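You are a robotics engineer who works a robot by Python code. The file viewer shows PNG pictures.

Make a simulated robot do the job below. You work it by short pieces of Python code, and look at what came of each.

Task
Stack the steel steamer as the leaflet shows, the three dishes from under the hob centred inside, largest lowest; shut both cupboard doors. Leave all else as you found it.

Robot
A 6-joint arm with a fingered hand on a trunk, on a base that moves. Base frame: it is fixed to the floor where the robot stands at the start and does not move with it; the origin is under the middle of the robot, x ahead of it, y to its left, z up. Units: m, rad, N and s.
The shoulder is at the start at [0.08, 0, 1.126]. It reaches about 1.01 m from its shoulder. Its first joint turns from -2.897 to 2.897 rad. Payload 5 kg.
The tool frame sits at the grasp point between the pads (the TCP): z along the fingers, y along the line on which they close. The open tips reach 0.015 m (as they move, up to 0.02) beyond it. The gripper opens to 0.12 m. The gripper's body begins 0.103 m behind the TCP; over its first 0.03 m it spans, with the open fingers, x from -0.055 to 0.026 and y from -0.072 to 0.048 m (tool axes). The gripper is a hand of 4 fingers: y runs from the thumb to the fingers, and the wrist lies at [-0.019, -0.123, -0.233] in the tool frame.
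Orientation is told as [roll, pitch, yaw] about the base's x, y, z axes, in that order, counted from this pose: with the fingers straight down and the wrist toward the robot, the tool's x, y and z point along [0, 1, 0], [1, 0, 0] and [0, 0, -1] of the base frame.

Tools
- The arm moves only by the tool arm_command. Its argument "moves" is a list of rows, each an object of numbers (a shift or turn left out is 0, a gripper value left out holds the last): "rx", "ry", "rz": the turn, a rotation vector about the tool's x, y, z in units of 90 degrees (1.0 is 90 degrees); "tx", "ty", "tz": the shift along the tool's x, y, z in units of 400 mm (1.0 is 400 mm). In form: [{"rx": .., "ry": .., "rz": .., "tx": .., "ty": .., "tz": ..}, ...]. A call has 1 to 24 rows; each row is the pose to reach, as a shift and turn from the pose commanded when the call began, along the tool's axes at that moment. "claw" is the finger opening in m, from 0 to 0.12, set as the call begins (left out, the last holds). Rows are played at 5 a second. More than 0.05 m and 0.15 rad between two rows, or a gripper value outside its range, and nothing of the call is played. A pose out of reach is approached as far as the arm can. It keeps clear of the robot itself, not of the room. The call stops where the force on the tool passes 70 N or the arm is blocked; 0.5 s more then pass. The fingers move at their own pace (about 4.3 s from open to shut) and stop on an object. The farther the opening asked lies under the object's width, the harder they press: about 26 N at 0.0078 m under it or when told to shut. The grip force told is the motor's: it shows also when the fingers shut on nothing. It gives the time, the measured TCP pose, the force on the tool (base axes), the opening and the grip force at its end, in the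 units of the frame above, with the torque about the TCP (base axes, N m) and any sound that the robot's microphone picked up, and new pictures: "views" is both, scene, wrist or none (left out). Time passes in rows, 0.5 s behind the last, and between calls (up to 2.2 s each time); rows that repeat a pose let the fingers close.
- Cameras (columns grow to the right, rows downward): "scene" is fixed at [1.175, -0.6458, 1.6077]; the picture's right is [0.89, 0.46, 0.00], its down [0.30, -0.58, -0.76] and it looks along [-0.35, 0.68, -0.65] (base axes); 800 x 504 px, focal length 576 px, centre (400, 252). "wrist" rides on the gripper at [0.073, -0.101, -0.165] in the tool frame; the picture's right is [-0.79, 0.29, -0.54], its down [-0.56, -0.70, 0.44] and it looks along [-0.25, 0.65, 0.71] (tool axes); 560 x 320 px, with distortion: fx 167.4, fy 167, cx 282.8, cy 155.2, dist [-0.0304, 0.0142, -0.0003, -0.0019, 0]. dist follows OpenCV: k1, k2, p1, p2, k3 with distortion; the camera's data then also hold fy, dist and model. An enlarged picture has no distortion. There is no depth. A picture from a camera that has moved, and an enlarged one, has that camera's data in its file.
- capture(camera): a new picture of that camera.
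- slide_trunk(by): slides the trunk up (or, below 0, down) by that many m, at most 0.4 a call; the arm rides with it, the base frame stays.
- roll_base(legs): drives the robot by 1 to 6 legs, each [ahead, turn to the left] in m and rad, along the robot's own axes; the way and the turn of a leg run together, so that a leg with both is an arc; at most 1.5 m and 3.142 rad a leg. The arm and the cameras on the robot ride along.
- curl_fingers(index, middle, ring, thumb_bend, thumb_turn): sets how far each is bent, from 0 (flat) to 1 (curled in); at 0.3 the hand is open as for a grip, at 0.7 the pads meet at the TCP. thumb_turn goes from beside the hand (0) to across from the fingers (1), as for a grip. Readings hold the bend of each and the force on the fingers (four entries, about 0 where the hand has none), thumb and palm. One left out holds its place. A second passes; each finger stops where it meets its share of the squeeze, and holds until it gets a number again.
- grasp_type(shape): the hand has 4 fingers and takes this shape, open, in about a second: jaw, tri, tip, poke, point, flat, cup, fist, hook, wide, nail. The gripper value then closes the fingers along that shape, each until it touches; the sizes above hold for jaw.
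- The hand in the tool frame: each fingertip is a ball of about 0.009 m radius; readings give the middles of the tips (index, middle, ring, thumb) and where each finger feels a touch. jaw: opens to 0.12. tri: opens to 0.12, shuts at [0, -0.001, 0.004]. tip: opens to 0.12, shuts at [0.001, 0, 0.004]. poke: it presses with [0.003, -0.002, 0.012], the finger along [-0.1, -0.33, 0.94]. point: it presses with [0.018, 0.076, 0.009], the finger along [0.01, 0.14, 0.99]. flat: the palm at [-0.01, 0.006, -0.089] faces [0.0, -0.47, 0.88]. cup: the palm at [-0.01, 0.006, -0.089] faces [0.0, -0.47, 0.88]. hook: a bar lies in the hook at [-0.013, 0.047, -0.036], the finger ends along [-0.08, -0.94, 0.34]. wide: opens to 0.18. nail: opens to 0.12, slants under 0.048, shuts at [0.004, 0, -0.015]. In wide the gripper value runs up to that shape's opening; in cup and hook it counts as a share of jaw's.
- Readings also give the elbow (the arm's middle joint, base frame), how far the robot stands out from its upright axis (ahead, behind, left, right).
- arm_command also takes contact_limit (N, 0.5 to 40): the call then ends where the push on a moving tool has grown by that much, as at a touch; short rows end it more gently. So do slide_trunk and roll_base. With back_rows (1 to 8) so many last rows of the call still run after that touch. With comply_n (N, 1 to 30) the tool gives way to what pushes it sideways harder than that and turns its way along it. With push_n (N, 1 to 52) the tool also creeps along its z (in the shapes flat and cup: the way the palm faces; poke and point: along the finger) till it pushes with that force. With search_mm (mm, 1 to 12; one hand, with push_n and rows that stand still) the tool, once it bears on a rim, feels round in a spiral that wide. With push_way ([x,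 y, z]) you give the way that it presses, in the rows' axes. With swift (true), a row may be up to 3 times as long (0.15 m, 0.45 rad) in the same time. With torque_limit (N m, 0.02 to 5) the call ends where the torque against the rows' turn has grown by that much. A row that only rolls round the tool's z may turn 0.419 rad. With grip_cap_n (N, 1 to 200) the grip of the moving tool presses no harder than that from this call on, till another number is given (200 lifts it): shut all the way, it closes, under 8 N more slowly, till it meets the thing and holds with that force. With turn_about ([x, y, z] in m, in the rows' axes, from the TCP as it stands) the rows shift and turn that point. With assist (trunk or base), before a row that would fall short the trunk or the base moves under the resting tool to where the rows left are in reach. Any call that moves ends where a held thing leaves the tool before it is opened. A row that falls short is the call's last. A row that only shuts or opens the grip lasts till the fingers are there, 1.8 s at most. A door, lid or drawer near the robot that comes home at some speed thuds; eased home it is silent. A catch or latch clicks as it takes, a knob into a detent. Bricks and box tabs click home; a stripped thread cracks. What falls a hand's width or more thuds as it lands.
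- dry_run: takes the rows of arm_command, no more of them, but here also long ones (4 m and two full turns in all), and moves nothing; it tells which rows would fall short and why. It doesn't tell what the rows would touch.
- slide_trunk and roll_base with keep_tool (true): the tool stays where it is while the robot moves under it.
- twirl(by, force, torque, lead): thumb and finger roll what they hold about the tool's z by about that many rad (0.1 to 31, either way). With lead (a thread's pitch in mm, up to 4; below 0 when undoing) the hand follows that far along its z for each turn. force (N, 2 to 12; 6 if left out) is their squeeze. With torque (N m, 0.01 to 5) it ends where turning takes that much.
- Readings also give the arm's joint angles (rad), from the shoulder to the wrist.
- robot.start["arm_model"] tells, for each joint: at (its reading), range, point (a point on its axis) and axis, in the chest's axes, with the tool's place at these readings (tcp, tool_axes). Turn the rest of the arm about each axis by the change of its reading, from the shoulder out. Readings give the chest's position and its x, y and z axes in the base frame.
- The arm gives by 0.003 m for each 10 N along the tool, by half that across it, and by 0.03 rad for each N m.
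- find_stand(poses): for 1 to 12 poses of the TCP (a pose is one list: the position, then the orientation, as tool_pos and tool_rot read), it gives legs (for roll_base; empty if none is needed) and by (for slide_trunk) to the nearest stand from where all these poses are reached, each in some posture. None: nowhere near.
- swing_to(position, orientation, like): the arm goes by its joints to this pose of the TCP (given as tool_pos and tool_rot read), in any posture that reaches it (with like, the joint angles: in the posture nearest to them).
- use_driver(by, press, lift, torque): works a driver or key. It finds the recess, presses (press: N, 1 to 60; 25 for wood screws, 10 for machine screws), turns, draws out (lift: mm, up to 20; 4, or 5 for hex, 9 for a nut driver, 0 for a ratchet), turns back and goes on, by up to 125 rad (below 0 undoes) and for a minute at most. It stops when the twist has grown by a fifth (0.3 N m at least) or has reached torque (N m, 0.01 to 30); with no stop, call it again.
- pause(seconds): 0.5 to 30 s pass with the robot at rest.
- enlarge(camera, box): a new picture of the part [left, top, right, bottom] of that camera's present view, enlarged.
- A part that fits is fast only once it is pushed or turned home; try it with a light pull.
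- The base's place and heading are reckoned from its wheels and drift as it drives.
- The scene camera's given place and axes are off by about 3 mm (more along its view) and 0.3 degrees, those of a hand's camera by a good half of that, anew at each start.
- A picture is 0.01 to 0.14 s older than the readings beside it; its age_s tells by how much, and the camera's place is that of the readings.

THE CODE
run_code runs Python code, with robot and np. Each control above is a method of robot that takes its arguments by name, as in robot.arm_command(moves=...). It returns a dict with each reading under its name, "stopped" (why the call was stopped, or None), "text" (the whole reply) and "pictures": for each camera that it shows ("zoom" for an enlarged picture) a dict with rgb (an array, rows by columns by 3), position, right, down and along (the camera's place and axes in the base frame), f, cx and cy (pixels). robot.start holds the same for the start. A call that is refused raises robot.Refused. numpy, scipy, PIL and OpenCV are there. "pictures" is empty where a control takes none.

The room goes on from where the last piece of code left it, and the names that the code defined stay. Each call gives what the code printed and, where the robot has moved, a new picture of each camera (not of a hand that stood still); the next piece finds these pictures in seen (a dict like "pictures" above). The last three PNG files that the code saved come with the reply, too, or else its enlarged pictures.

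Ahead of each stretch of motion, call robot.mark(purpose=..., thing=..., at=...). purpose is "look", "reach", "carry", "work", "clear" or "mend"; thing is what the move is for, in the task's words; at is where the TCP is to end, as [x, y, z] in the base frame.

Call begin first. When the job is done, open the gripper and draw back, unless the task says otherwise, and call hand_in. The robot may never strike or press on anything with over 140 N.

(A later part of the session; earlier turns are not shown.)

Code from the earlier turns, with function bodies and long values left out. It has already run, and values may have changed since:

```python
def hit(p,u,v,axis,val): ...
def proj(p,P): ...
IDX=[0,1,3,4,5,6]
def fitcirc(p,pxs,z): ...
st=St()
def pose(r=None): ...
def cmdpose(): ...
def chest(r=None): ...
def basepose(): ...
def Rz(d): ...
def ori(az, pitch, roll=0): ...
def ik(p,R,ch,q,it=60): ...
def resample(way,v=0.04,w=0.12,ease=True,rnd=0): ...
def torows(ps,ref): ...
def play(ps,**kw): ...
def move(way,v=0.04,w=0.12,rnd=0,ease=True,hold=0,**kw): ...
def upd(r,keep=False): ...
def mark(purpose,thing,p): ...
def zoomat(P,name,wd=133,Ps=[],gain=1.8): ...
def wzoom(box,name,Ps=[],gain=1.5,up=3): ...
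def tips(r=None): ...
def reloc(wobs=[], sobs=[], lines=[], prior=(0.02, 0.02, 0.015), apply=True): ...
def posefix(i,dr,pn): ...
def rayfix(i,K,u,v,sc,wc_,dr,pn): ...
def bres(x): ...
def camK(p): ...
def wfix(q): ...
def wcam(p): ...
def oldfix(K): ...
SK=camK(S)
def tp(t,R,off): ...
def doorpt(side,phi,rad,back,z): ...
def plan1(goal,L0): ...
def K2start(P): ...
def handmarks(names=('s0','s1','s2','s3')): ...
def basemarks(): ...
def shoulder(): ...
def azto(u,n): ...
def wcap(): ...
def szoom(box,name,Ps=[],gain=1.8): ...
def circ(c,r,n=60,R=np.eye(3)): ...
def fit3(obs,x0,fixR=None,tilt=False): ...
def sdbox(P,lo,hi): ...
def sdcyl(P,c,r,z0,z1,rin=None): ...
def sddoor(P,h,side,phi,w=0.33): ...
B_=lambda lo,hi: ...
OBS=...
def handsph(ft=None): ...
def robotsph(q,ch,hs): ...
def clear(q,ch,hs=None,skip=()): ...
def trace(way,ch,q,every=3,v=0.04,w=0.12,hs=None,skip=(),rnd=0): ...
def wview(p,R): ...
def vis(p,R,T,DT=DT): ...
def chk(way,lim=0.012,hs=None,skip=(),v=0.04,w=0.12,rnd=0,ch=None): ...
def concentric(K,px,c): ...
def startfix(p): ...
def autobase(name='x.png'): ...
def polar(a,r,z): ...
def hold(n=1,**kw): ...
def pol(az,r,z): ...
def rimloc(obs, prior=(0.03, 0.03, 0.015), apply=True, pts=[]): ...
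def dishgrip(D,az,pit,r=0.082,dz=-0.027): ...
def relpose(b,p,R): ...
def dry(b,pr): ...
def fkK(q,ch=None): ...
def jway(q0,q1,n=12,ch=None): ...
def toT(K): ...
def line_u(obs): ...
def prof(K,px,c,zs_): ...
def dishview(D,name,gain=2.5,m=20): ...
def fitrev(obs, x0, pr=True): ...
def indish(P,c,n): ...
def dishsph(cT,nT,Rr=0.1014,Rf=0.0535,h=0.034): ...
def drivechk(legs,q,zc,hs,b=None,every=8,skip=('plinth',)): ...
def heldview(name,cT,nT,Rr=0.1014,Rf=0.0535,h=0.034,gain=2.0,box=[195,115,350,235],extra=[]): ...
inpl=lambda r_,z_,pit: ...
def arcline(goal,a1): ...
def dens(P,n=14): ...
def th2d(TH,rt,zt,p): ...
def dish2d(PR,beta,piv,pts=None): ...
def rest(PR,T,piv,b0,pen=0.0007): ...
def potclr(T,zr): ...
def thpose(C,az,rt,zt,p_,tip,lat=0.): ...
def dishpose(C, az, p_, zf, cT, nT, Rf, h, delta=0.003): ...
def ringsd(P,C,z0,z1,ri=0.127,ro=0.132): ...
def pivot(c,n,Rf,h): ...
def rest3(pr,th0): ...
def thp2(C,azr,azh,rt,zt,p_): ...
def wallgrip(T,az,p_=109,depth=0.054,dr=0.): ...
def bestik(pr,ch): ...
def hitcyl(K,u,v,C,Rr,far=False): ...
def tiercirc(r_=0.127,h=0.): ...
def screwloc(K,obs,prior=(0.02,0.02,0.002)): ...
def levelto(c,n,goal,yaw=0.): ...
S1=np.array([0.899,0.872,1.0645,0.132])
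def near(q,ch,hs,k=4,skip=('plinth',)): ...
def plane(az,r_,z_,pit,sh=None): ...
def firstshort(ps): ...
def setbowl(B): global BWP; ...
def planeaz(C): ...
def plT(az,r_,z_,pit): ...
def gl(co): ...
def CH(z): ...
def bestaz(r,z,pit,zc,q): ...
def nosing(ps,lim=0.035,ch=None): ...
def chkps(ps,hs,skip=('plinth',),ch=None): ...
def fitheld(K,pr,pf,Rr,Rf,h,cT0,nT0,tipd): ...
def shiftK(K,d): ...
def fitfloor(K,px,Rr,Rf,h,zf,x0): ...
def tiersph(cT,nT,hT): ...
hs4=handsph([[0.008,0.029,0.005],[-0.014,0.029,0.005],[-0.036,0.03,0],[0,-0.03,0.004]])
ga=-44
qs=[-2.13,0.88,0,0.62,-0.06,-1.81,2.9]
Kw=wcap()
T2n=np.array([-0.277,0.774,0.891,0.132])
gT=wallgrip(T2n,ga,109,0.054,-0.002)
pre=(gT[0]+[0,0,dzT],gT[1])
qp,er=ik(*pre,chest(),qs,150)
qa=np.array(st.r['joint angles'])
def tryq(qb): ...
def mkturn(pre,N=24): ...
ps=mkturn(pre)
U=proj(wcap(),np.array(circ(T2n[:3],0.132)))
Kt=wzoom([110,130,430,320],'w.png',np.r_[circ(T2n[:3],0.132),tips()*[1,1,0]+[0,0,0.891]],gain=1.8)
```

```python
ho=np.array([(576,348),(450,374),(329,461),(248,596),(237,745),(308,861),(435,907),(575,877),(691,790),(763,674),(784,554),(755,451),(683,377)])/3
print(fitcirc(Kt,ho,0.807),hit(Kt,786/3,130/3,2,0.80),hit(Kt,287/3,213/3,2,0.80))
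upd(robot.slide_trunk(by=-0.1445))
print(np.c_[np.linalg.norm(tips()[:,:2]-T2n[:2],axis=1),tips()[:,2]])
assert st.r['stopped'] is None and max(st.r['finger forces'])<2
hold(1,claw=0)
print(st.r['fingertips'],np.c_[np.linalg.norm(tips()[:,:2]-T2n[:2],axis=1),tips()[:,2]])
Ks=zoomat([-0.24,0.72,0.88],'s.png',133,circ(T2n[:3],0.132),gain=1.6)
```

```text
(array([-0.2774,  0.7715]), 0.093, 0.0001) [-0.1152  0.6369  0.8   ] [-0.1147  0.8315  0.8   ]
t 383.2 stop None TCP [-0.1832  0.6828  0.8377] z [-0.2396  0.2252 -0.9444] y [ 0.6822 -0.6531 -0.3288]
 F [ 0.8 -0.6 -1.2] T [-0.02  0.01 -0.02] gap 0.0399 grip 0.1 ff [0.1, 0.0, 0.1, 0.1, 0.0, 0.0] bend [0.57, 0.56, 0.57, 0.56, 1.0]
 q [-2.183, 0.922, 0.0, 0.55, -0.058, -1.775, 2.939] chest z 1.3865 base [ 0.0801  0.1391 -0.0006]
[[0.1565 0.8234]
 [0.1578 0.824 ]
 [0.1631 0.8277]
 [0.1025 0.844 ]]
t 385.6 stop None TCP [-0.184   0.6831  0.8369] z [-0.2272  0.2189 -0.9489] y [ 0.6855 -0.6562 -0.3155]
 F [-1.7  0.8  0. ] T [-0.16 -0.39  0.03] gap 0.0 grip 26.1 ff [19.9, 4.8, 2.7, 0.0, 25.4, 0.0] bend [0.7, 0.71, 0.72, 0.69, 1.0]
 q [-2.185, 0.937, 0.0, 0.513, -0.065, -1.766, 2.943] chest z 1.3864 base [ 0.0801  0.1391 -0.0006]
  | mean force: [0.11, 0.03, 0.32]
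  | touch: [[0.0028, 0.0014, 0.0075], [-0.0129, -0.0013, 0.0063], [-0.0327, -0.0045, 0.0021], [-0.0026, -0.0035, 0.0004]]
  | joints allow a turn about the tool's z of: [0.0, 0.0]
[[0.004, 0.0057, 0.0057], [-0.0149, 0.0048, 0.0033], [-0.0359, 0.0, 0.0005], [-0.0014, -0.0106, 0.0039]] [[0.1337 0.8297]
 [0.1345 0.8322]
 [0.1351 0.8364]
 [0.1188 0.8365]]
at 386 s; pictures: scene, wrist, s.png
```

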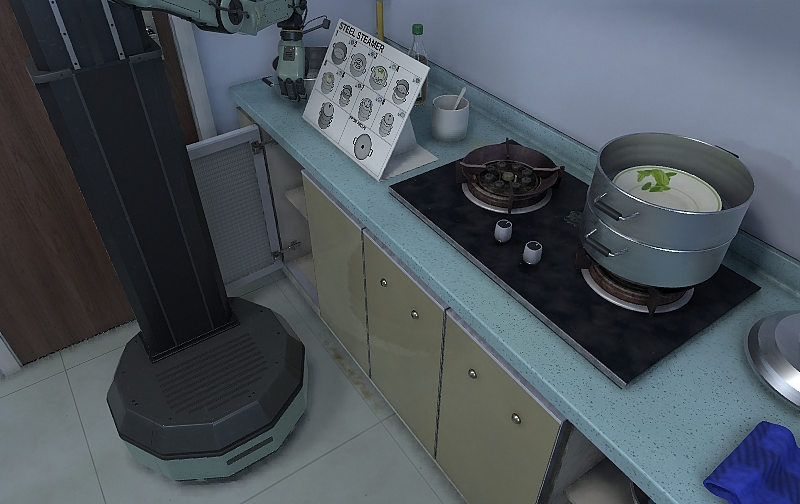

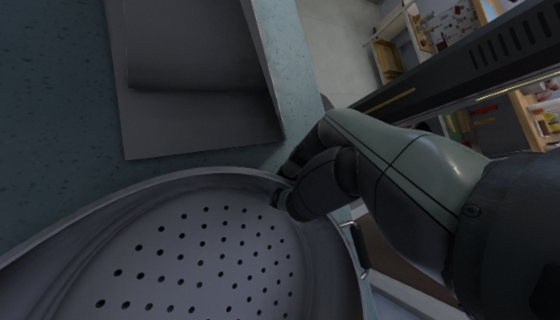

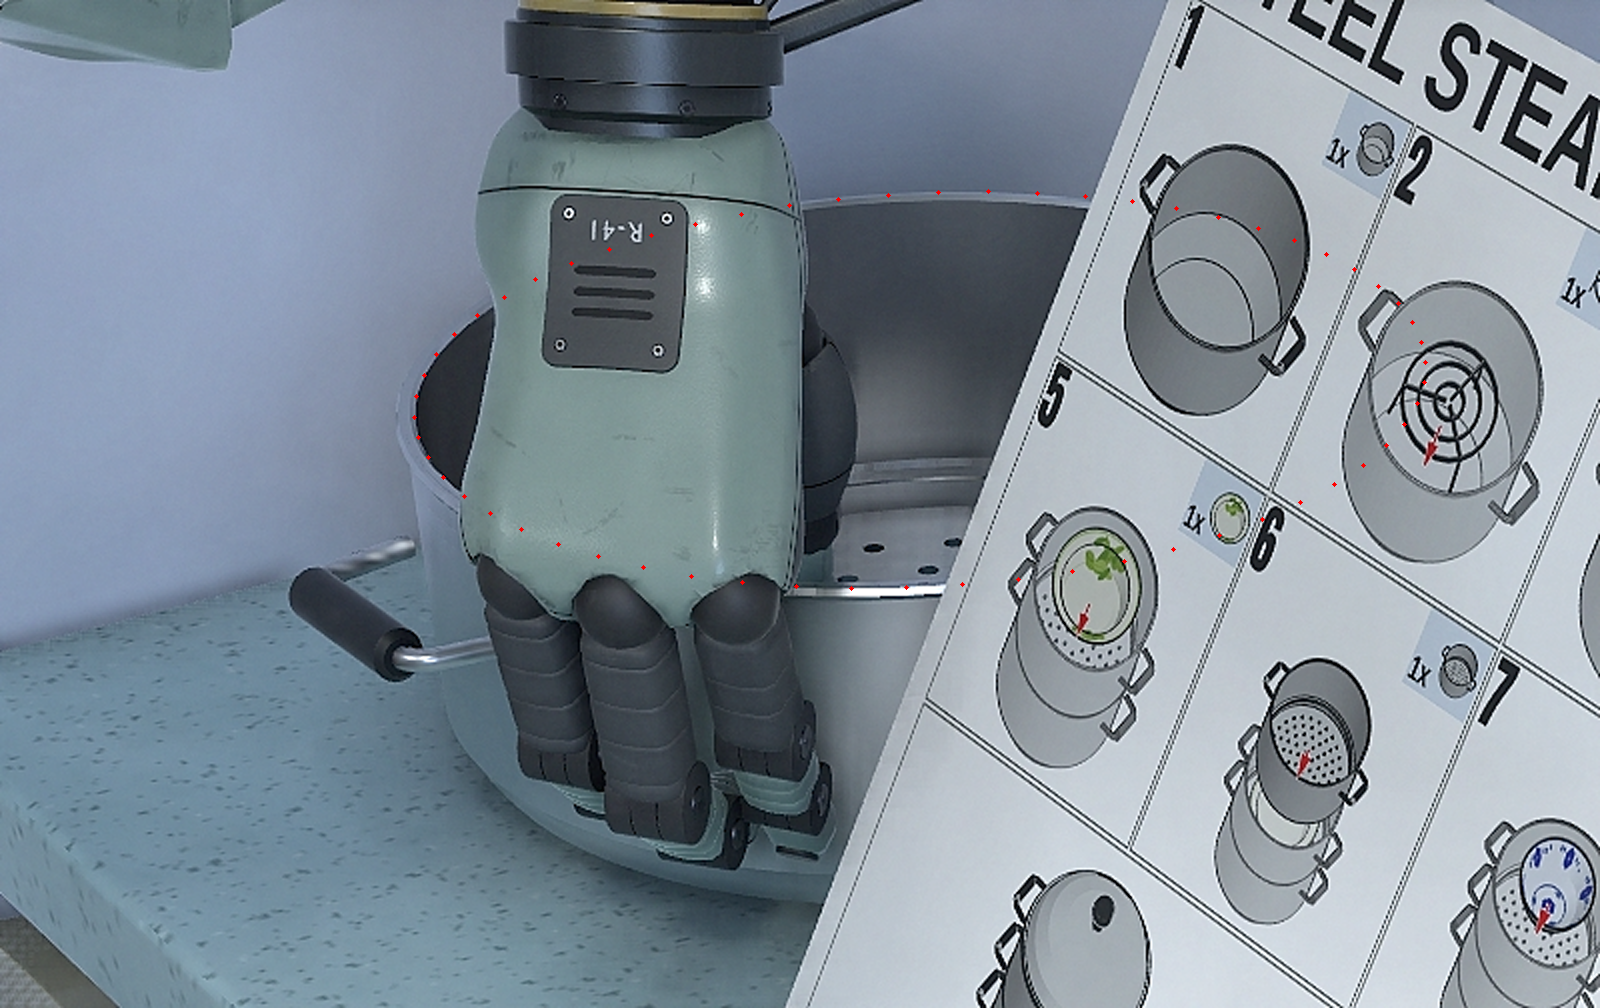

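```python
mark('carry','second tier',wallgrip([0.899,0.872,1.145],-49,112)[0])
pc,Rc_=cmdpose()
g=(pc+[0,0,0.028],ori(ga,112));q,er=ik(*g,chest(),st.r['joint angles']);print(np.round(q,2),er)
move([g],v=0.007,w=0.03)
Kt=wzoom([30,120,400,320],'w.png',tiercirc(0.132),gain=2.0)
Ks=zoomat([-0.24,0.72,0.89],'s.png',133,tiercirc(0.132),gain=1.6)
```

```text
[-2.18  0.82  0.    0.83 -0.05 -1.91  2.93] 9.008184305889356e-05
t 387.3 stop None TCP [-0.1844  0.6846  0.8664] z [-0.2573  0.2554 -0.932 ] y [ 0.6687 -0.6491 -0.3625]
 F [-0.6 -0.9 -4.7] T [-0.36 -0.39 -0.02] gap 0.0 grip 26.1 ff [20.0, 4.7, 1.8, 0.0, 25.2, 0.0] bend [0.69, 0.71, 0.72, 0.69, 1.0]
 q [-2.182, 0.852, 0.0, 0.777, -0.058, -1.897, 2.939] chest z 1.3859 base [ 0.0801  0.1391 -0.0006]
  | touch: [[0.0057, 0.0005, 0.0067], [-0.012, 0.0003, 0.0072], [-0.0324, -0.0061, 0.0018], [0.0005, -0.0036, 0.0005]]
  | joints allow a turn about the tool's z of: [0.0, 0.0]
at 387 s; pictures: scene, wrist, w.png, s.png
```

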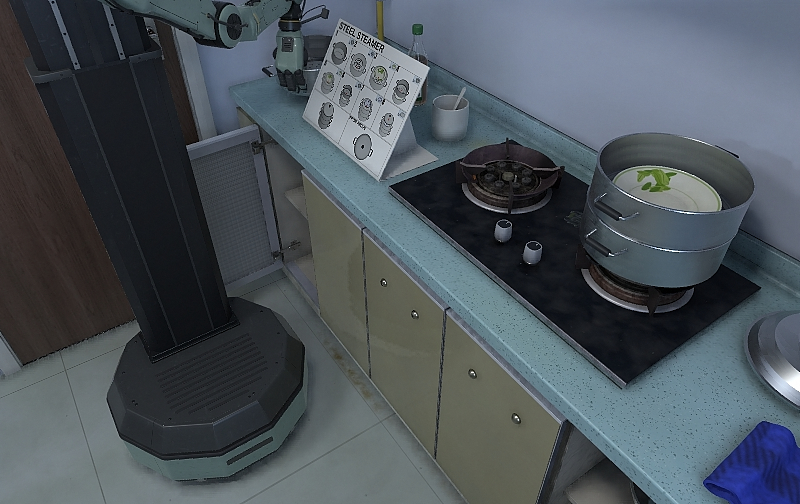

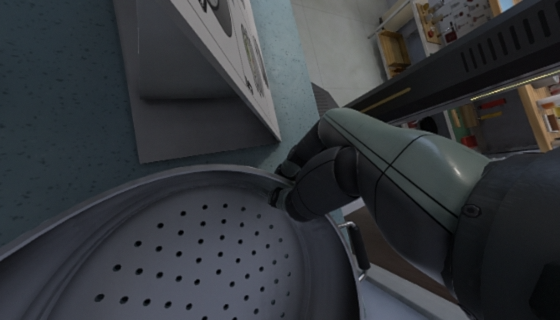

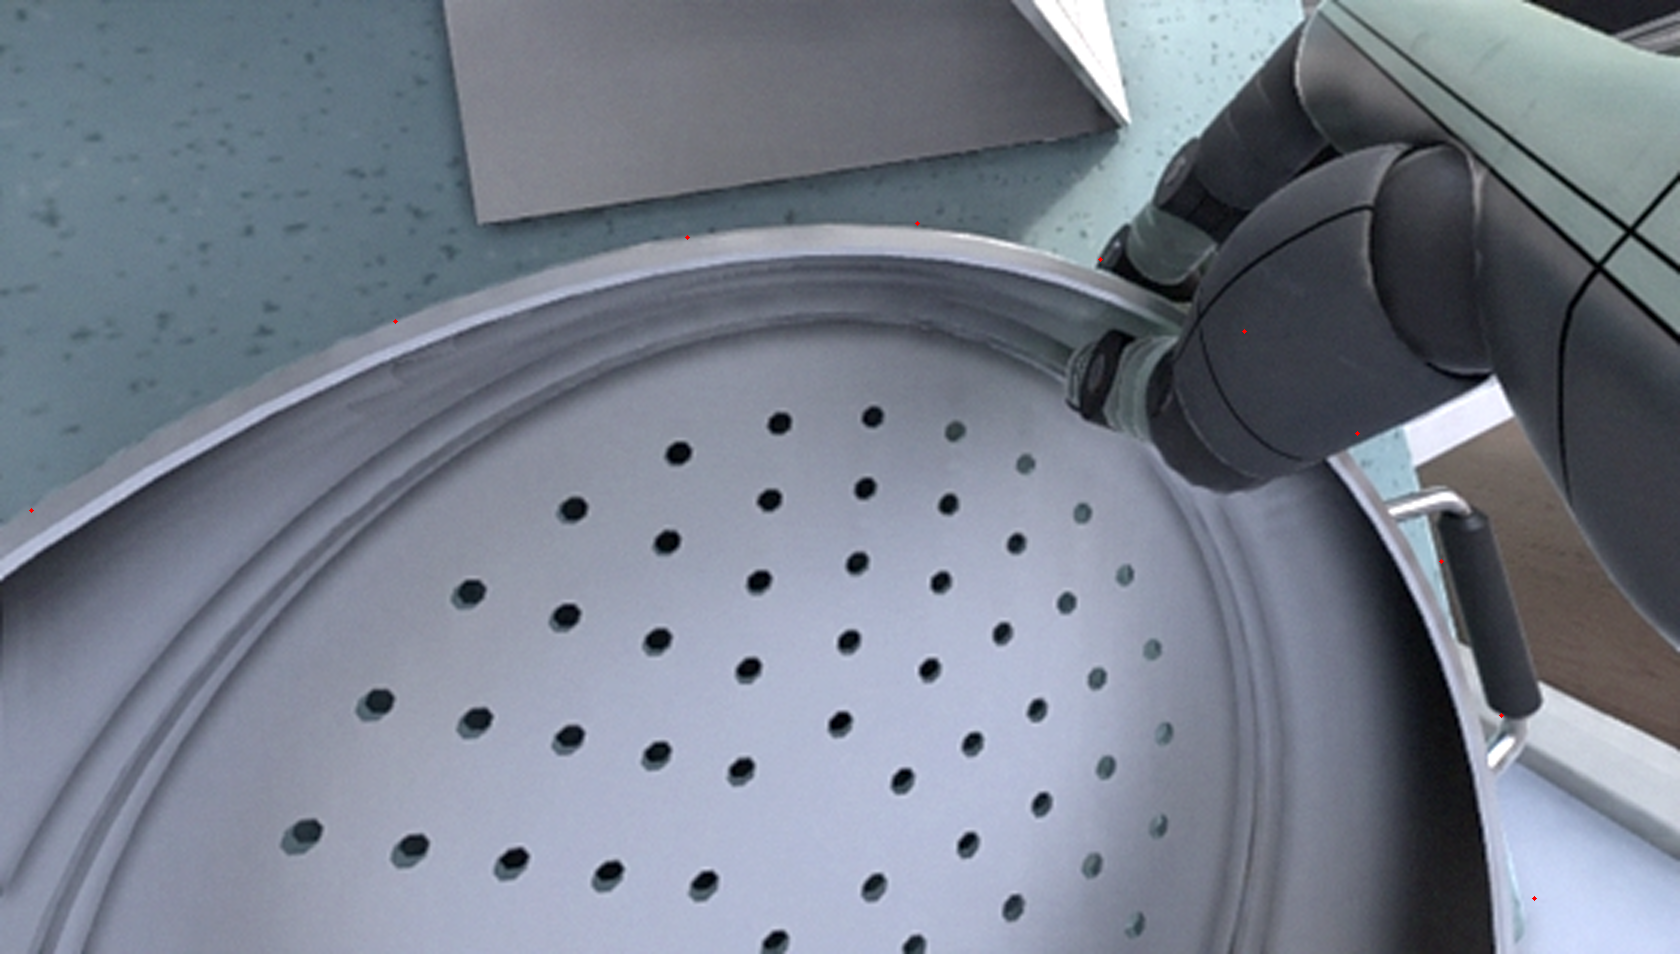

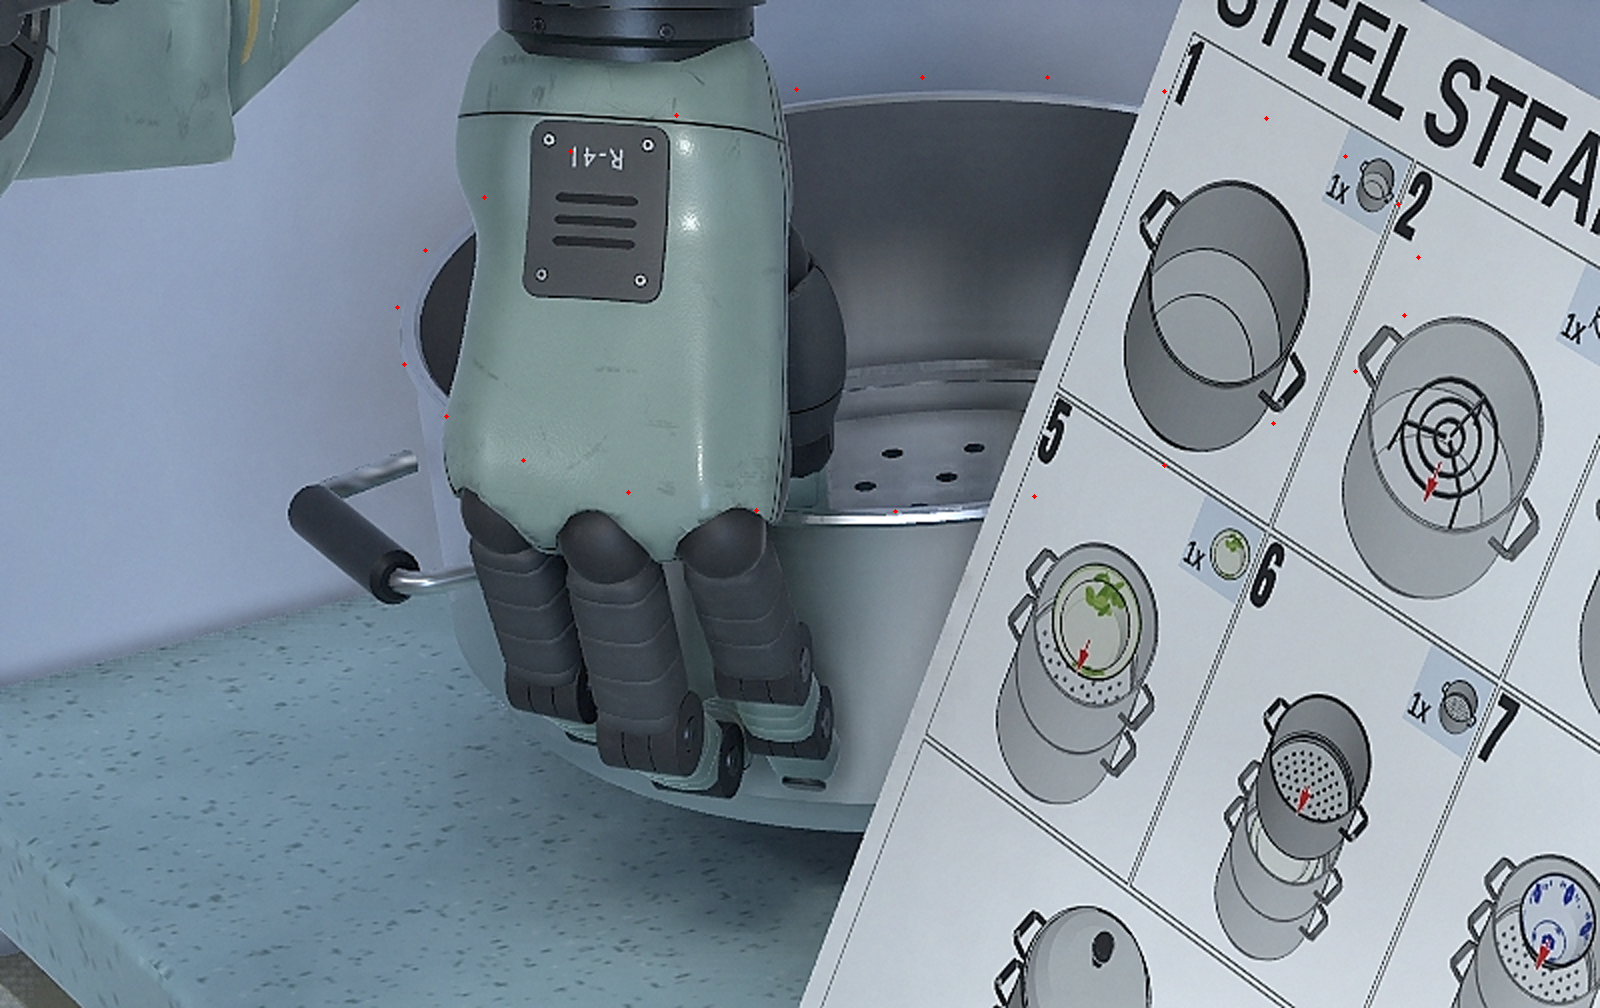

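```python
prim=np.array([(10,520),(200,415),(400,322),(560,267),(690,238),(830,224),(960,230),(1080,262),(1355,465),(1420,565),(1470,690),(1500,820),(1512,940)])/3
hol4=np.array([(302,836),(376,704),(469,593),(572,509),(678,453),(779,423),(873,416),(955,431),(1025,463),(1082,512),(1125,574),(1152,649),(1164,733),(1158,825),(1135,923)])/3
hol1=np.array([(704,885),(741,771),(840,723),(902,780),(874,886),(775,942)])/3
P_,R_=pose()
ct,nt=fitrev([(Kt,prim,0.132,0),(Kt,hol4,0.0933,-0.0835),(Kt,hol1,0.0218,-0.0835)],[-0.277,0.772,0.922,0,0])
tcT=R_.T@(ct-P_);tnT=R_.T@nt;thT_=R_.T@np.array([np.cos(np.radians(-86.4)),np.sin(np.radians(-86.4)),0]);print(tcT,tnT)
hsT=np.r_[handsph(),tiersph(tcT,tnT,thT_)]
OBS['wshelf0']=OBS['wshelf']
def wsh(P):
    # shelf board with mugs, and the slanting brackets under it
    d=np.maximum(np.maximum(np.abs(P[:,0]+0.01)-0.255,0.935-P[:,1]),((1.15+(1.13-P[:,1])*0.9)-P[:,2])/1.345);return d
del OBS['wshelf0'];OBS['wshelf']=wsh
ch=CH(1.558);dz=1.558-chest()[0][2];s0=(cmdpose()[0]+[0,0,dz],cmdpose()[1]);print(s0[0])
for du,dn,z in ((0,0.045,1.135),(0.005,0.05,1.135),(0.005,0.055,1.135),(0.005,0.06,1.14),(0.01,0.065,1.14)):
    g=(np.r_[s0[0][:2]+[du,dn],z],ori(-44,112));q2,er=ik(*g,ch,qs,150);print(du,dn,z,np.round(q2[IDX],2),round(er,3),near(q2,ch,hsT,3,('plinth','t2','top'))[0])
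    drivechk([[0.55,0]],q2,1.558,hsT,every=0,skip=('plinth','t2'))
```

```text
centre [-0.2756  0.7759  0.9221] tilt 1.9 toward -64 rms mm 0.49 sd [0.0002 0.0004 0.0003 0.0034 0.0046]
[ 0.002  -0.1404 -0.0051] [-0.0076 -0.3327 -0.943 ]
[-0.1832  0.6828  1.0378]
0 0.045 1.135 [-2.14  1.    0.75 -0.07 -2.01  2.89] 0.002 [(0.038, 'bottles', 58), (0.039, 'wallL', 44), (0.045, 'leaflet', 55)]
min (0.029, 'bottles')
0.005 0.05 1.135 [-2.13  1.01  0.74 -0.07 -2.    2.88] 0.0 [(0.033, 'bottles', 58), (0.042, 'leaflet', 55), (0.044, 'wallL', 44)]
min (0.028, 'bottles')
0.005 0.055 1.135 [-2.13  1.03  0.69 -0.07 -1.98  2.87] 0.0 [(0.033, 'bottles', 58), (0.044, 'wallL', 44), (0.044, 'leaflet', 55)]
min (0.028, 'bottles')
0.005 0.06 1.14 [-2.13  1.06  0.66 -0.07 -1.97  2.87] 0.0 [(0.037, 'bottles', 58), (0.041, 'wshelf', 79), (0.044, 'wallL', 44)]
min (0.033, 'bottles')
0.01 0.065 1.14 [-2.12  1.07  0.64 -0.07 -1.96  2.86] 0.0 [(0.035, 'bottles', 58), (0.038, 'wshelf', 79), (0.046, 'leaflet', 54)]
min (0.032, 'leaflet')
at 387 s; pictures: none, as the robot has not moved
```

```python
bb=hit(SK,419,101,2,0.80);print(bb,hit(SK,418,25,1,bb[1]),hit(SK,418,25,1,bb[1]-0.03))
upd(robot.slide_trunk(by=dz))
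pc,Rc_=cmdpose();gC=(np.r_[s0[0][:2]+[0.005,0.06],1.14],ori(-44,112))
ps=resample([cmdpose(),gC],0.02,0.06);res=chkps(ps,hsT,skip=('plinth','t2'));fs=firstshort(ps);print(res,fs)
assert res[0][0]>0.015 and fs[0] is None
play(ps)
P_,R_=pose();print((hsT[:,:3]@R_.T+P_)[:,2].min())
Ks=szoom([250,0,490,150],'s.png',gain=1.4)
```

```text
[-0.0158  0.9931  0.8   ] [-0.0284  0.9931  1.0309] [0.0123 0.9631 1.0481]
t 389.8 stop None TCP [-0.1839  0.6856  1.0375] z [-0.2631  0.2601 -0.929 ] y [ 0.666  -0.6478 -0.37  ]
 F [-0.1  0.2 -3.9] T [-0.4  -0.41 -0.03] gap 0.0 grip 25.8 ff [18.0, 5.4, 2.2, 0.0, 26.7, 0.0] bend [0.7, 0.71, 0.72, 0.68, 1.0]
 q [-2.18, 0.845, 0.0, 0.782, -0.056, -1.888, 2.939] chest z 1.5602 base [ 0.0801  0.1391 -0.0006]
  | touch: [[0.0103, 0.0007, 0.0074], [-0.0129, -0.0002, 0.0062], [-0.0339, -0.0049, 0.0017], [0.0015, -0.0043, 0.0001]]
((0.023, 'bottles', 58, 4, 0.0), 0.0001) (None, 'ok')
t 391.9 stop None TCP [-0.178   0.7413  1.14  ] z [-0.2747  0.2588 -0.926 ] y [ 0.669  -0.6404 -0.3774]
 F [-0.1  0.3 -3.8] T [-0.36 -0.41  0.02] gap 0.0 grip 25.9 ff [18.5, 5.3, 2.2, 0.1, 27.6, 0.1] bend [0.69, 0.71, 0.72, 0.68, 1.0]
 q [-2.128, 1.045, 0.0, 0.679, -0.068, -1.976, 2.869] chest z 1.5602 base [ 0.0801  0.1391 -0.0006]
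  | touch: [[0.0092, 0.0003, 0.007], [-0.0131, -0.0014, 0.0057], [-0.0337, -0.0064, 0.0025], [0.0016, -0.0033, -0.0002]]
  | joints allow a turn about the tool's z of: [0.0, -0.349]
1.0989885635388708
at 392 s; pictures: scene, wrist, s.png
```

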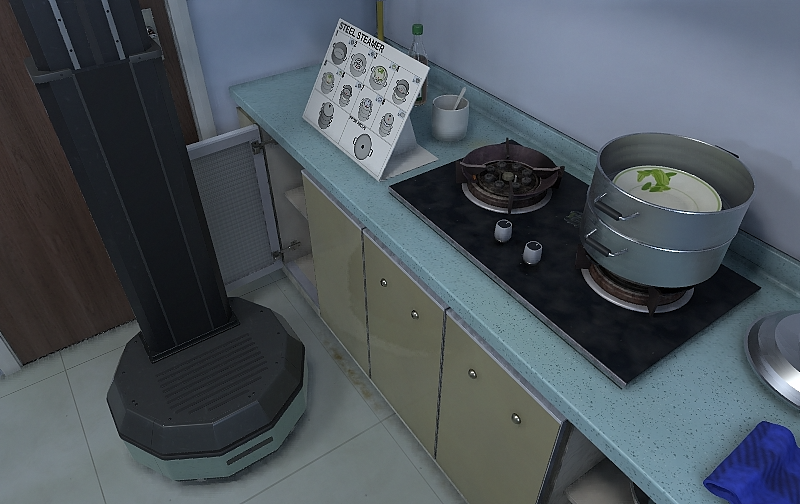

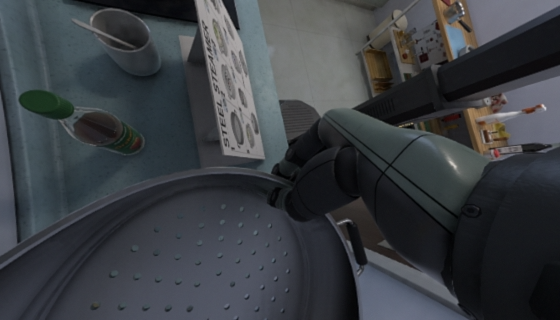

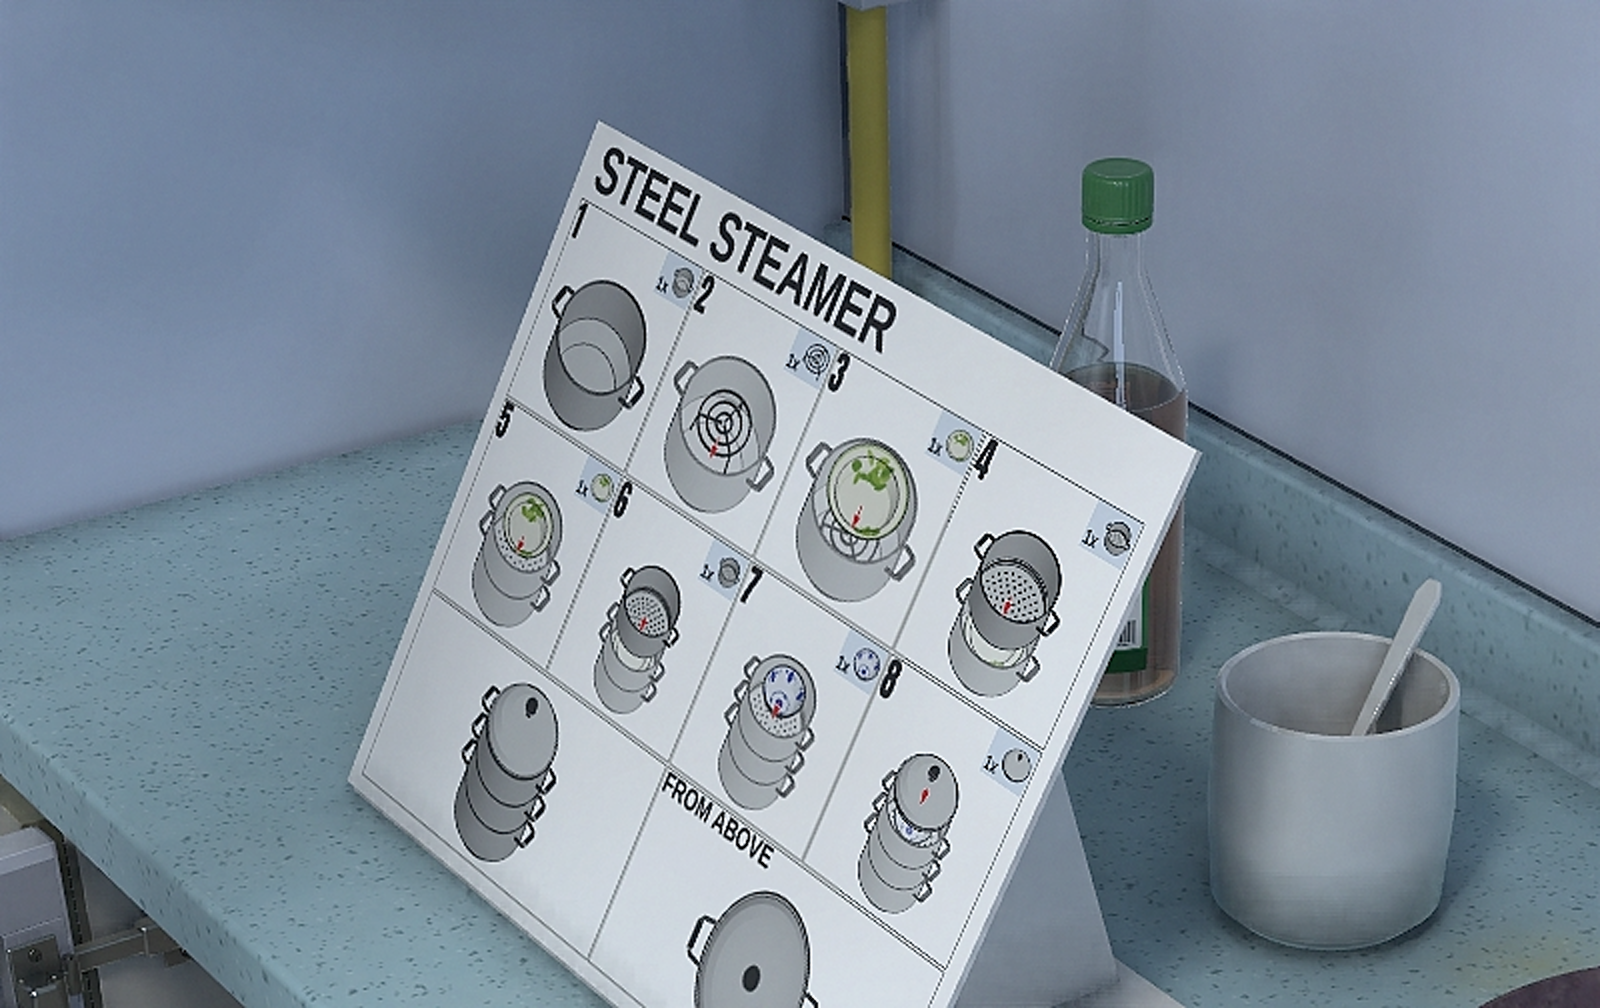

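```python
E=[hit(Kw,u/3,v/3,0,-0.1766) for u,v in ((1015,210),(1060,150),(1110,80),(1155,15))];print(np.round(E,3))
W=hsT[:,:3]@R_.T+P_;i=W[:,1].argmax();print(W[i])
E=np.array(E);zb_=np.interp(W[i,1]+0.025,E[::-1,1],E[::-1,2]);print(zb_)
drivechk([[0.545,-0.03]],st.r['joint angles'],1.56,hsT,every=10,skip=('plinth','t2'))
```

```text
[[-0.177  1.097  1.187]
 [-0.177  1.052  1.246]
 [-0.177  1.01   1.294]
 [-0.177  0.979  1.325]]
[-0.2526  1.0116  1.1838]
1.263930727197073
[ 0.216  0.139 -0.008] [-0.044  0.742  1.141] [(0.033, 'bottles'), (0.033, 'leaflet'), (0.041, 'wshelf')]
[ 0.353  0.137 -0.016] [0.097 0.742 1.141] [(0.033, 'bottles'), (0.033, 'leaflet'), (0.041, 'wshelf')]
[ 0.489  0.134 -0.023] [0.237 0.741 1.141] [(0.033, 'bottles'), (0.033, 'leaflet'), (0.041, 'wshelf')]
[ 0.625  0.131 -0.031] [0.378 0.739 1.141] [(0.038, 'bottles'), (0.041, 'leaflet'), (0.042, 'wshelf')]
min (0.033, 'bottles')
at 392 s; pictures: none, as the robot has not moved
```

```python
upd(robot.roll_base(legs=[[0.545,-0.03]]))
print(st.r['fingertips'],chest()[0])
print(proj(SK,np.array(handmarks())),proj(SK,basemarks()))
```

```text
t 395.4 stop None TCP [0.3924 0.7421 1.141 ] z [-0.2594  0.2703 -0.9272] y [ 0.6403 -0.6706 -0.3746]
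 F [-0.3  0.3 -4.5] T [-0.41 -0.4   0.05] gap 0.0 grip 26.4 ff [19.1, 5.4, 2.6, 0.0, 25.9, 0.1] bend [0.7, 0.71, 0.72, 0.69, 1.0]
 q [-2.128, 1.045, 0.0, 0.679, -0.066, -1.976, 2.869] chest z 1.5601 base [ 0.633   0.1263 -0.0516]
  | touch: [[0.0063, 0.0011, 0.007], [-0.0127, -0.0003, 0.008], [-0.0329, -0.0055, 0.002], [-0.0008, -0.004, 0.0]]
[[0.0078, 0.0073, 0.0046], [-0.0144, 0.0053, 0.003], [-0.0366, -0.0006, 0.0003], [-0.0004, -0.0098, 0.003]] [0.6284 0.129  1.5601]
[[438.254  -21.2085]
 [436.3586  -4.3425]
 [424.0313  -4.9811]
 [425.889  -21.5865]] [[348.449  438.5248]
 [372.0438 473.0436]
 [373.225  519.7436]
 [348.3517 567.9321]
 [343.0074 573.516 ]
 [244.1923 604.9222]
 [200.7223 578.4601]
 [196.688  573.0105]
 [183.4628 526.4353]
 [197.0733 478.4076]]
at 395 s; pictures: scene, wrist
```

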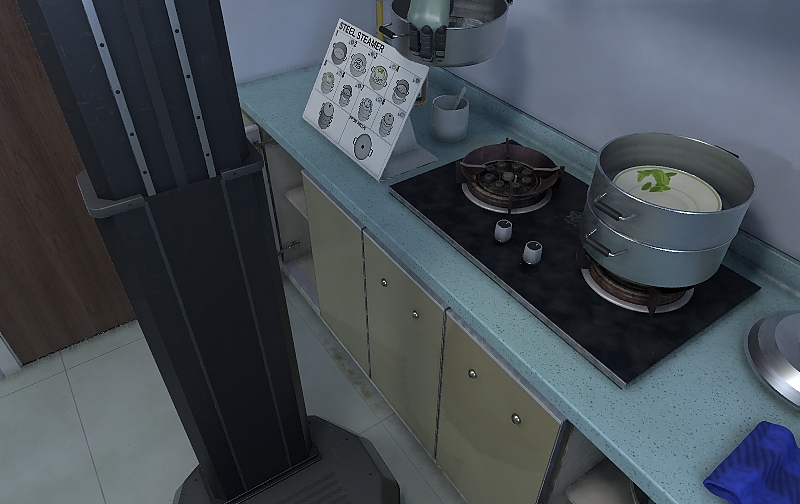

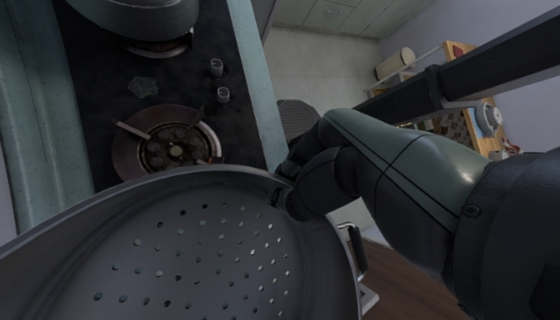

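```python
P_,R_=pose();ct,nt=P_+R_@tcT,R_@tnT;hd=R_@thT_;ha=np.degrees(np.arctan2(hd[1],hd[0]));print(ct,nt,ha)
gH=levelto(ct,nt,[0.899,0.872,1.183],-91.6-ha);print(gH[0],gH[1][:,2])
qa=np.array(st.r['joint angles']);qh,er=ik(*gH,chest(),[-1.25,1.0,0,0.7,-0.25,-1.8,2.0],150);print(np.round(qh,2),er)
way=jway(qa,qh,12);way[-1]=gH
ps=resample([cmdpose()]+way,0.03,0.08);res=chkps(ps,hsT,skip=('plinth','t2'));fs=firstshort(ps);print(len(ps),res,fs)
print([round(float((hsT[:,:3]@R.T+p)[:,2].min()),3) for p,R in ps[::3]],[round(float((hsT[:,:3]@R.T+p)[:,1].max()),3) for p,R in ps[::3]])
assert res[0][0]>0.015 and fs[0] is None
play(ps)
Ks=szoom([560,20,800,240],'s.png',np.r_[tiercirc(0.132),circ(S1[:3],0.132)],gain=1.4)
```

```text
[0.3052 0.8362 1.1984] [ 0.0261 -0.037   0.999 ] -88.47391201699706
[0.9822 0.7712 1.1314] [-0.2218  0.2482 -0.943 ]
[-1.28  1.    0.    0.75 -0.27 -1.9   2.02] 1.3466340683256474e-05
22 ((0.011, 'wallB', 77, 11, 0.0), 0.0001) (None, 'ok')
[1.099, 1.097, 1.096, 1.094, 1.093, 1.092, 1.091, 1.09] [1.024, 1.06, 1.085, 1.099, 1.101, 1.092, 1.072, 1.051]
Traceback (most recent call last):
  File "code212", line 7, in <module>
    assert res[0][0]>0.015 and fs[0] is None
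           ^^^^^^^^^^^^^^^^^^^^^^^^^^^^^^^^^
AssertionError
at 395 s; pictures: scene, wrist
```

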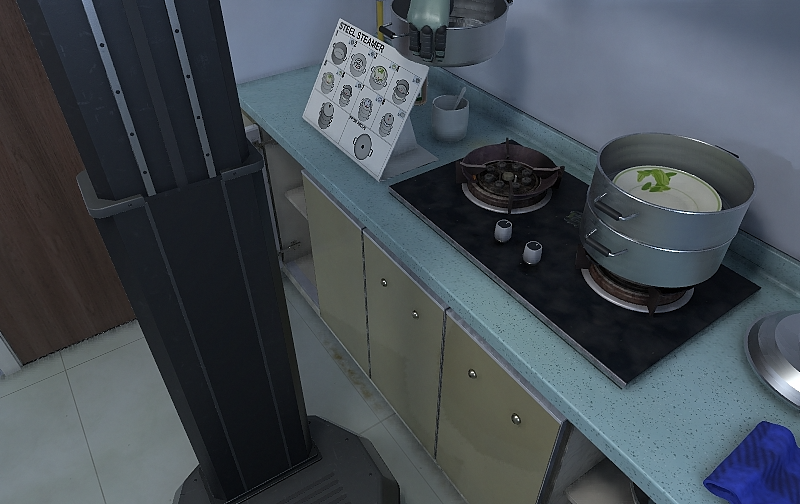

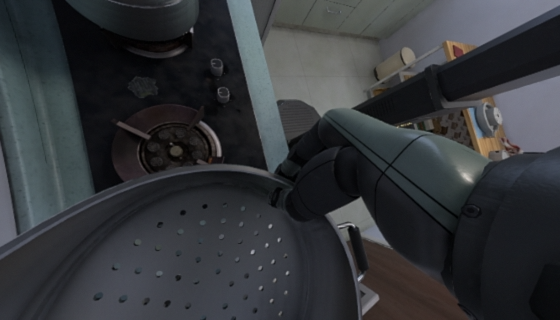

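```python
so=autobase('x.png');print(len(so))
if len(so)>=3: reloc([],so,prior=(.02,.02,.01))
print(basepose())
P_,R_=pose();ct,nt=P_+R_@tcT,R_@tnT;hd=R_@thT_;ha=np.degrees(np.arctan2(hd[1],hd[0]))
gH=levelto(ct,nt,[0.899,0.872,1.183],-91.6-ha);qh,er=ik(*gH,chest(),qh,150)
way=jway(qa,qh,12);w2=[];WR=np.array([-0.019,-0.123,-0.233])
for i,(p_,Rr_) in enumerate(way):
    s_=np.sin(np.pi*(i+1)/12);wr=p_+Rr_@WR+[0,-0.016*s_,0];Rn=Rz(11*s_)@Rr_;w2.append((wr-Rn@WR,Rn))
w2[-1]=gH
ps=resample([cmdpose()]+w2,0.03,0.08);res=chkps(ps,hsT,skip=('plinth','t2'));fs=firstshort(ps);print(len(ps),res,fs)
print([round(float((hsT[:,:3]@R.T+p)[:,2].min()),3) for p,R in ps[::3]],[round(float((hsT[:,:3]@R.T+p)[:,1].max()),3) for p,R in ps[::3]])
print(nosing(ps)[1])
assert res[0][0]>0.02 and fs[0] is None and res[1]<0.002
play(ps)
Ks=szoom([560,20,800,240],'s.png',np.r_[tiercirc(0.132),circ(S1[:3],0.132)],gain=1.4)
```

```text
base marks [ 0.0316  0.02   -0.    ] [0.12 0.09 0.   0.   0.   0.   0.   0.   0.   0.08]
3
reloc [0.031  0.0199 0.001 ] sd [0.0025 0.0012 0.0045] res [-0.   0.1  0.   0.   0.1  0.  -0.1 -0.1  0.   1.5  1.   0.1]
[ 0.6646  0.1464 -0.0506]
21 ((0.023, 'pot', 50, 16, 0.0), 0.0056) (None, 'ok')
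[1.099, 1.097, 1.095, 1.093, 1.092, 1.091, 1.09] [1.041, 1.063, 1.076, 1.082, 1.083, 1.077, 1.06]
[-1.99 -1.99 -2.   -2.01 -2.01 -2.01 -2.01 -2.01 -2.01 -2.01 -2.01 -2.01
 -2.01 -2.01 -2.01 -2.01 -2.01 -2.01 -2.01 -2.01 -2.01]
Traceback (most recent call last):
  File "code213", line 13, in <module>
    assert res[0][0]>0.02 and fs[0] is None and res[1]<0.002
           ^^^^^^^^^^^^^^^^^^^^^^^^^^^^^^^^^^^^^^^^^^^^^^^^^
AssertionError
at 395 s; pictures: scene, wrist, x.png
```

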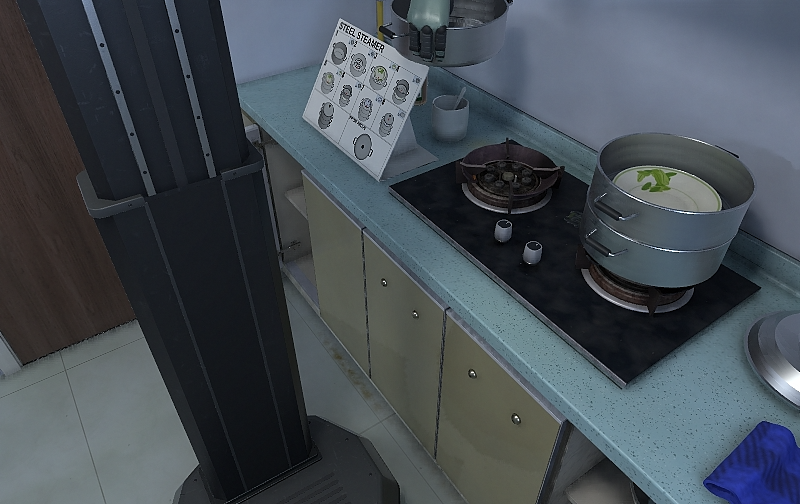

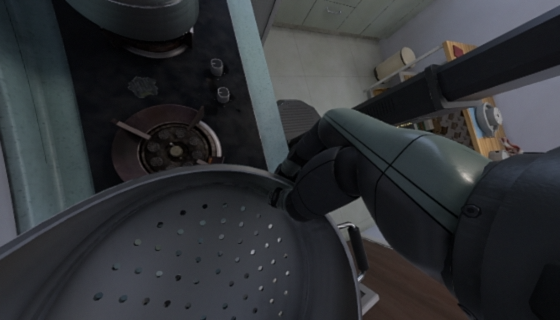

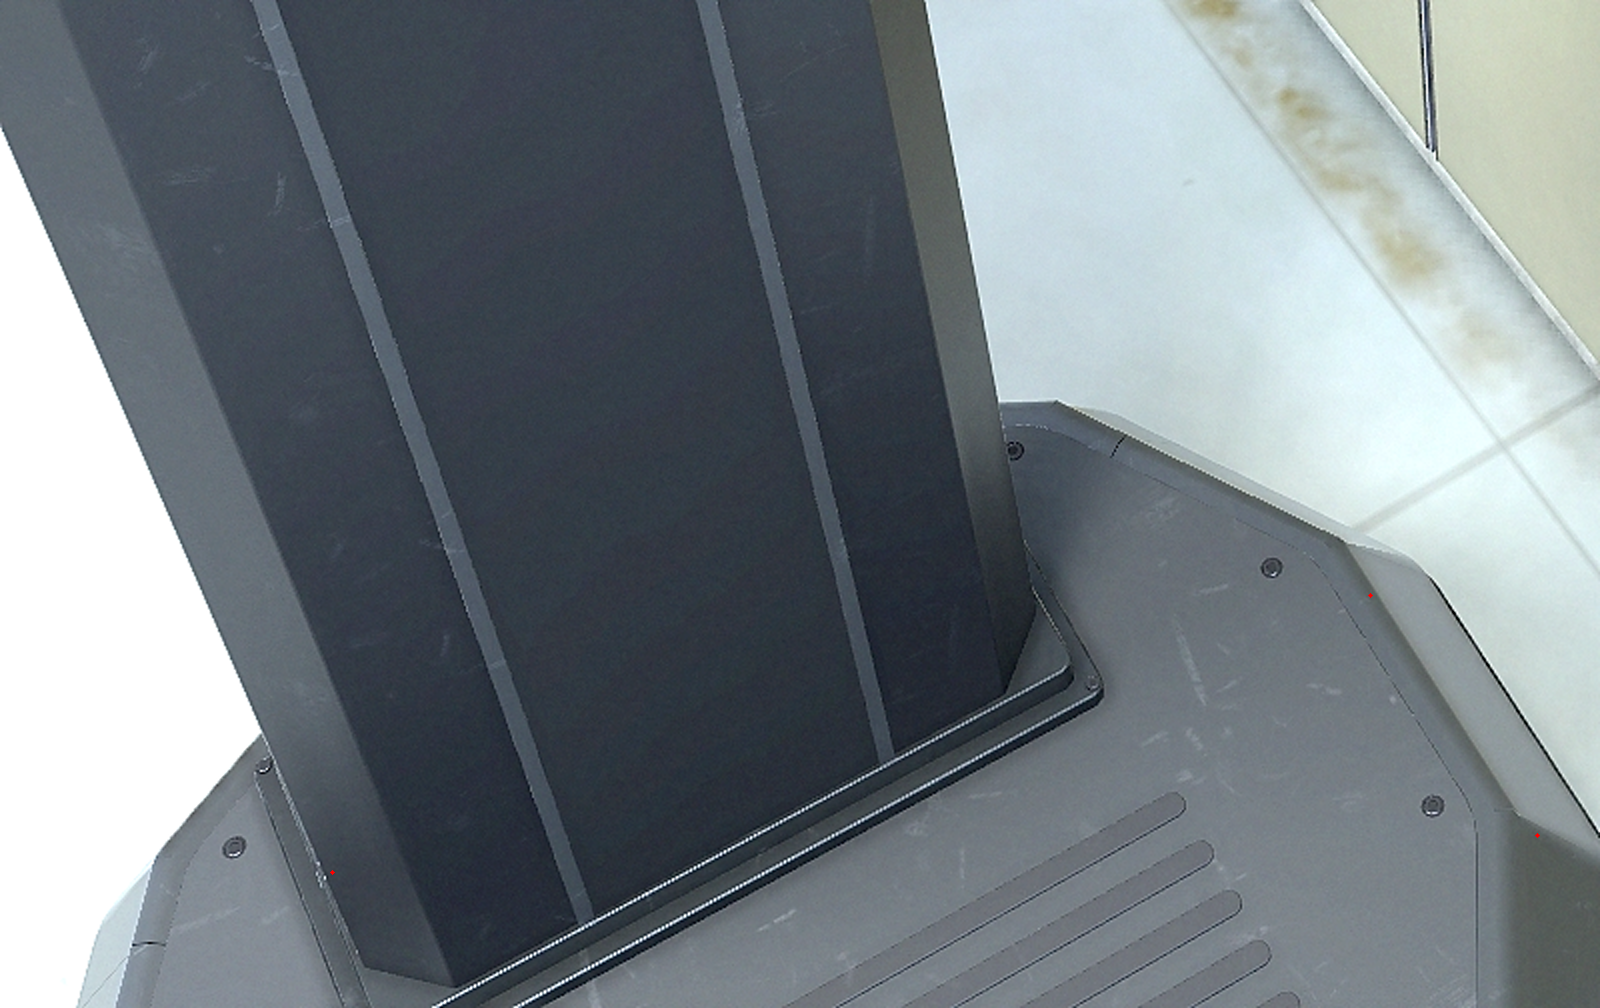

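```python
Kx=so[0][0];bm=basemarks()
reloc([],[(Kx,1271/2,567/2,bm[0]),(Kx,1433/2,805/2,bm[1]),(Kx,233/2,846/2,bm[9])],prior=(.1,.1,.02));print(basepose())
P_,R_=pose();ct,nt=P_+R_@tcT,R_@tnT;hd=R_@thT_;ha=np.degrees(np.arctan2(hd[1],hd[0]))
gH=levelto(ct,nt,[0.899,0.872,1.183],-91.6-ha);qh,er=ik(*gH,chest(),qh,150)
way=jway(qa,qh,12);w2=[]
for i,(p_,Rr_) in enumerate(way):
    s_=np.sin(np.pi*(i+1)/12);wr=p_+Rr_@WR+[0,-0.012*s_,0];Rn=Rz(9*s_)@Rr_;w2.append((wr-Rn@WR,Rn))
w2[-1]=gH
ps=resample([cmdpose()]+w2,0.03,0.08);res=chkps(ps,hsT,skip=('plinth','t2'));fs=firstshort(ps);print(len(ps),res,fs)
print([round(float((hsT[:,:3]@R.T+p)[:,1].max()),3) for p,R in ps[::3]])
print(nosing(ps)[1])
assert res[0][0]>0.02 and fs[0] is None and res[1]<0.002
play(ps)
Ks=szoom([560,20,800,240],'s.png',np.r_[tiercirc(0.132),circ(S1[:3],0.132)],gain=1.4)
```

```text
reloc [-0.0323 -0.0257  0.0031] sd [0.0027 0.0012 0.0049] res [-0.2 -0.2  0.1  0.1  0.2  0.   0.1  0.  -0.1 -0.3 -0.3  0.2]
[ 0.6341  0.1214 -0.0475]
22 ((0.023, 'pot', 73, 19, 0.0), 0.0001) (None, 'ok')
[1.016, 1.045, 1.065, 1.077, 1.081, 1.079, 1.065, 1.051]
[-1.98 -1.98 -1.98 -1.98 -1.98 -1.98 -1.98 -1.97 -1.97 -1.96 -1.96 -1.95
 -1.94 -1.93 -1.93 -1.92 -1.91 -1.9  -1.89 -1.89 -1.88 -1.88]
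t 400.3 stop None TCP [0.9838 0.7702 1.1287] z [-0.2245  0.2518 -0.9414] y [ 0.6117 -0.7156 -0.3373]
 F [-0.1 -0.3 -4.8] T [-0.36 -0.33 -0.03] gap 0.0 grip 26.0 ff [18.4, 4.8, 2.6, 0.1, 27.1, 0.0] bend [0.7, 0.71, 0.72, 0.68, 1.0]
 q [-1.276, 1.005, 0.0, 0.724, -0.269, -1.88, 2.03] chest z 1.5601 base [ 0.634   0.1215 -0.0475]
  | touch: [[0.0083, -0.0001, 0.0067], [-0.0126, 0.001, 0.0064], [-0.0328, -0.0056, 0.002], [-0.0002, -0.0044, 0.0003]]
  | joints allow a turn about the tool's z of: [0.175, -3.491]
at 400 s; pictures: scene, wrist, s.png
```

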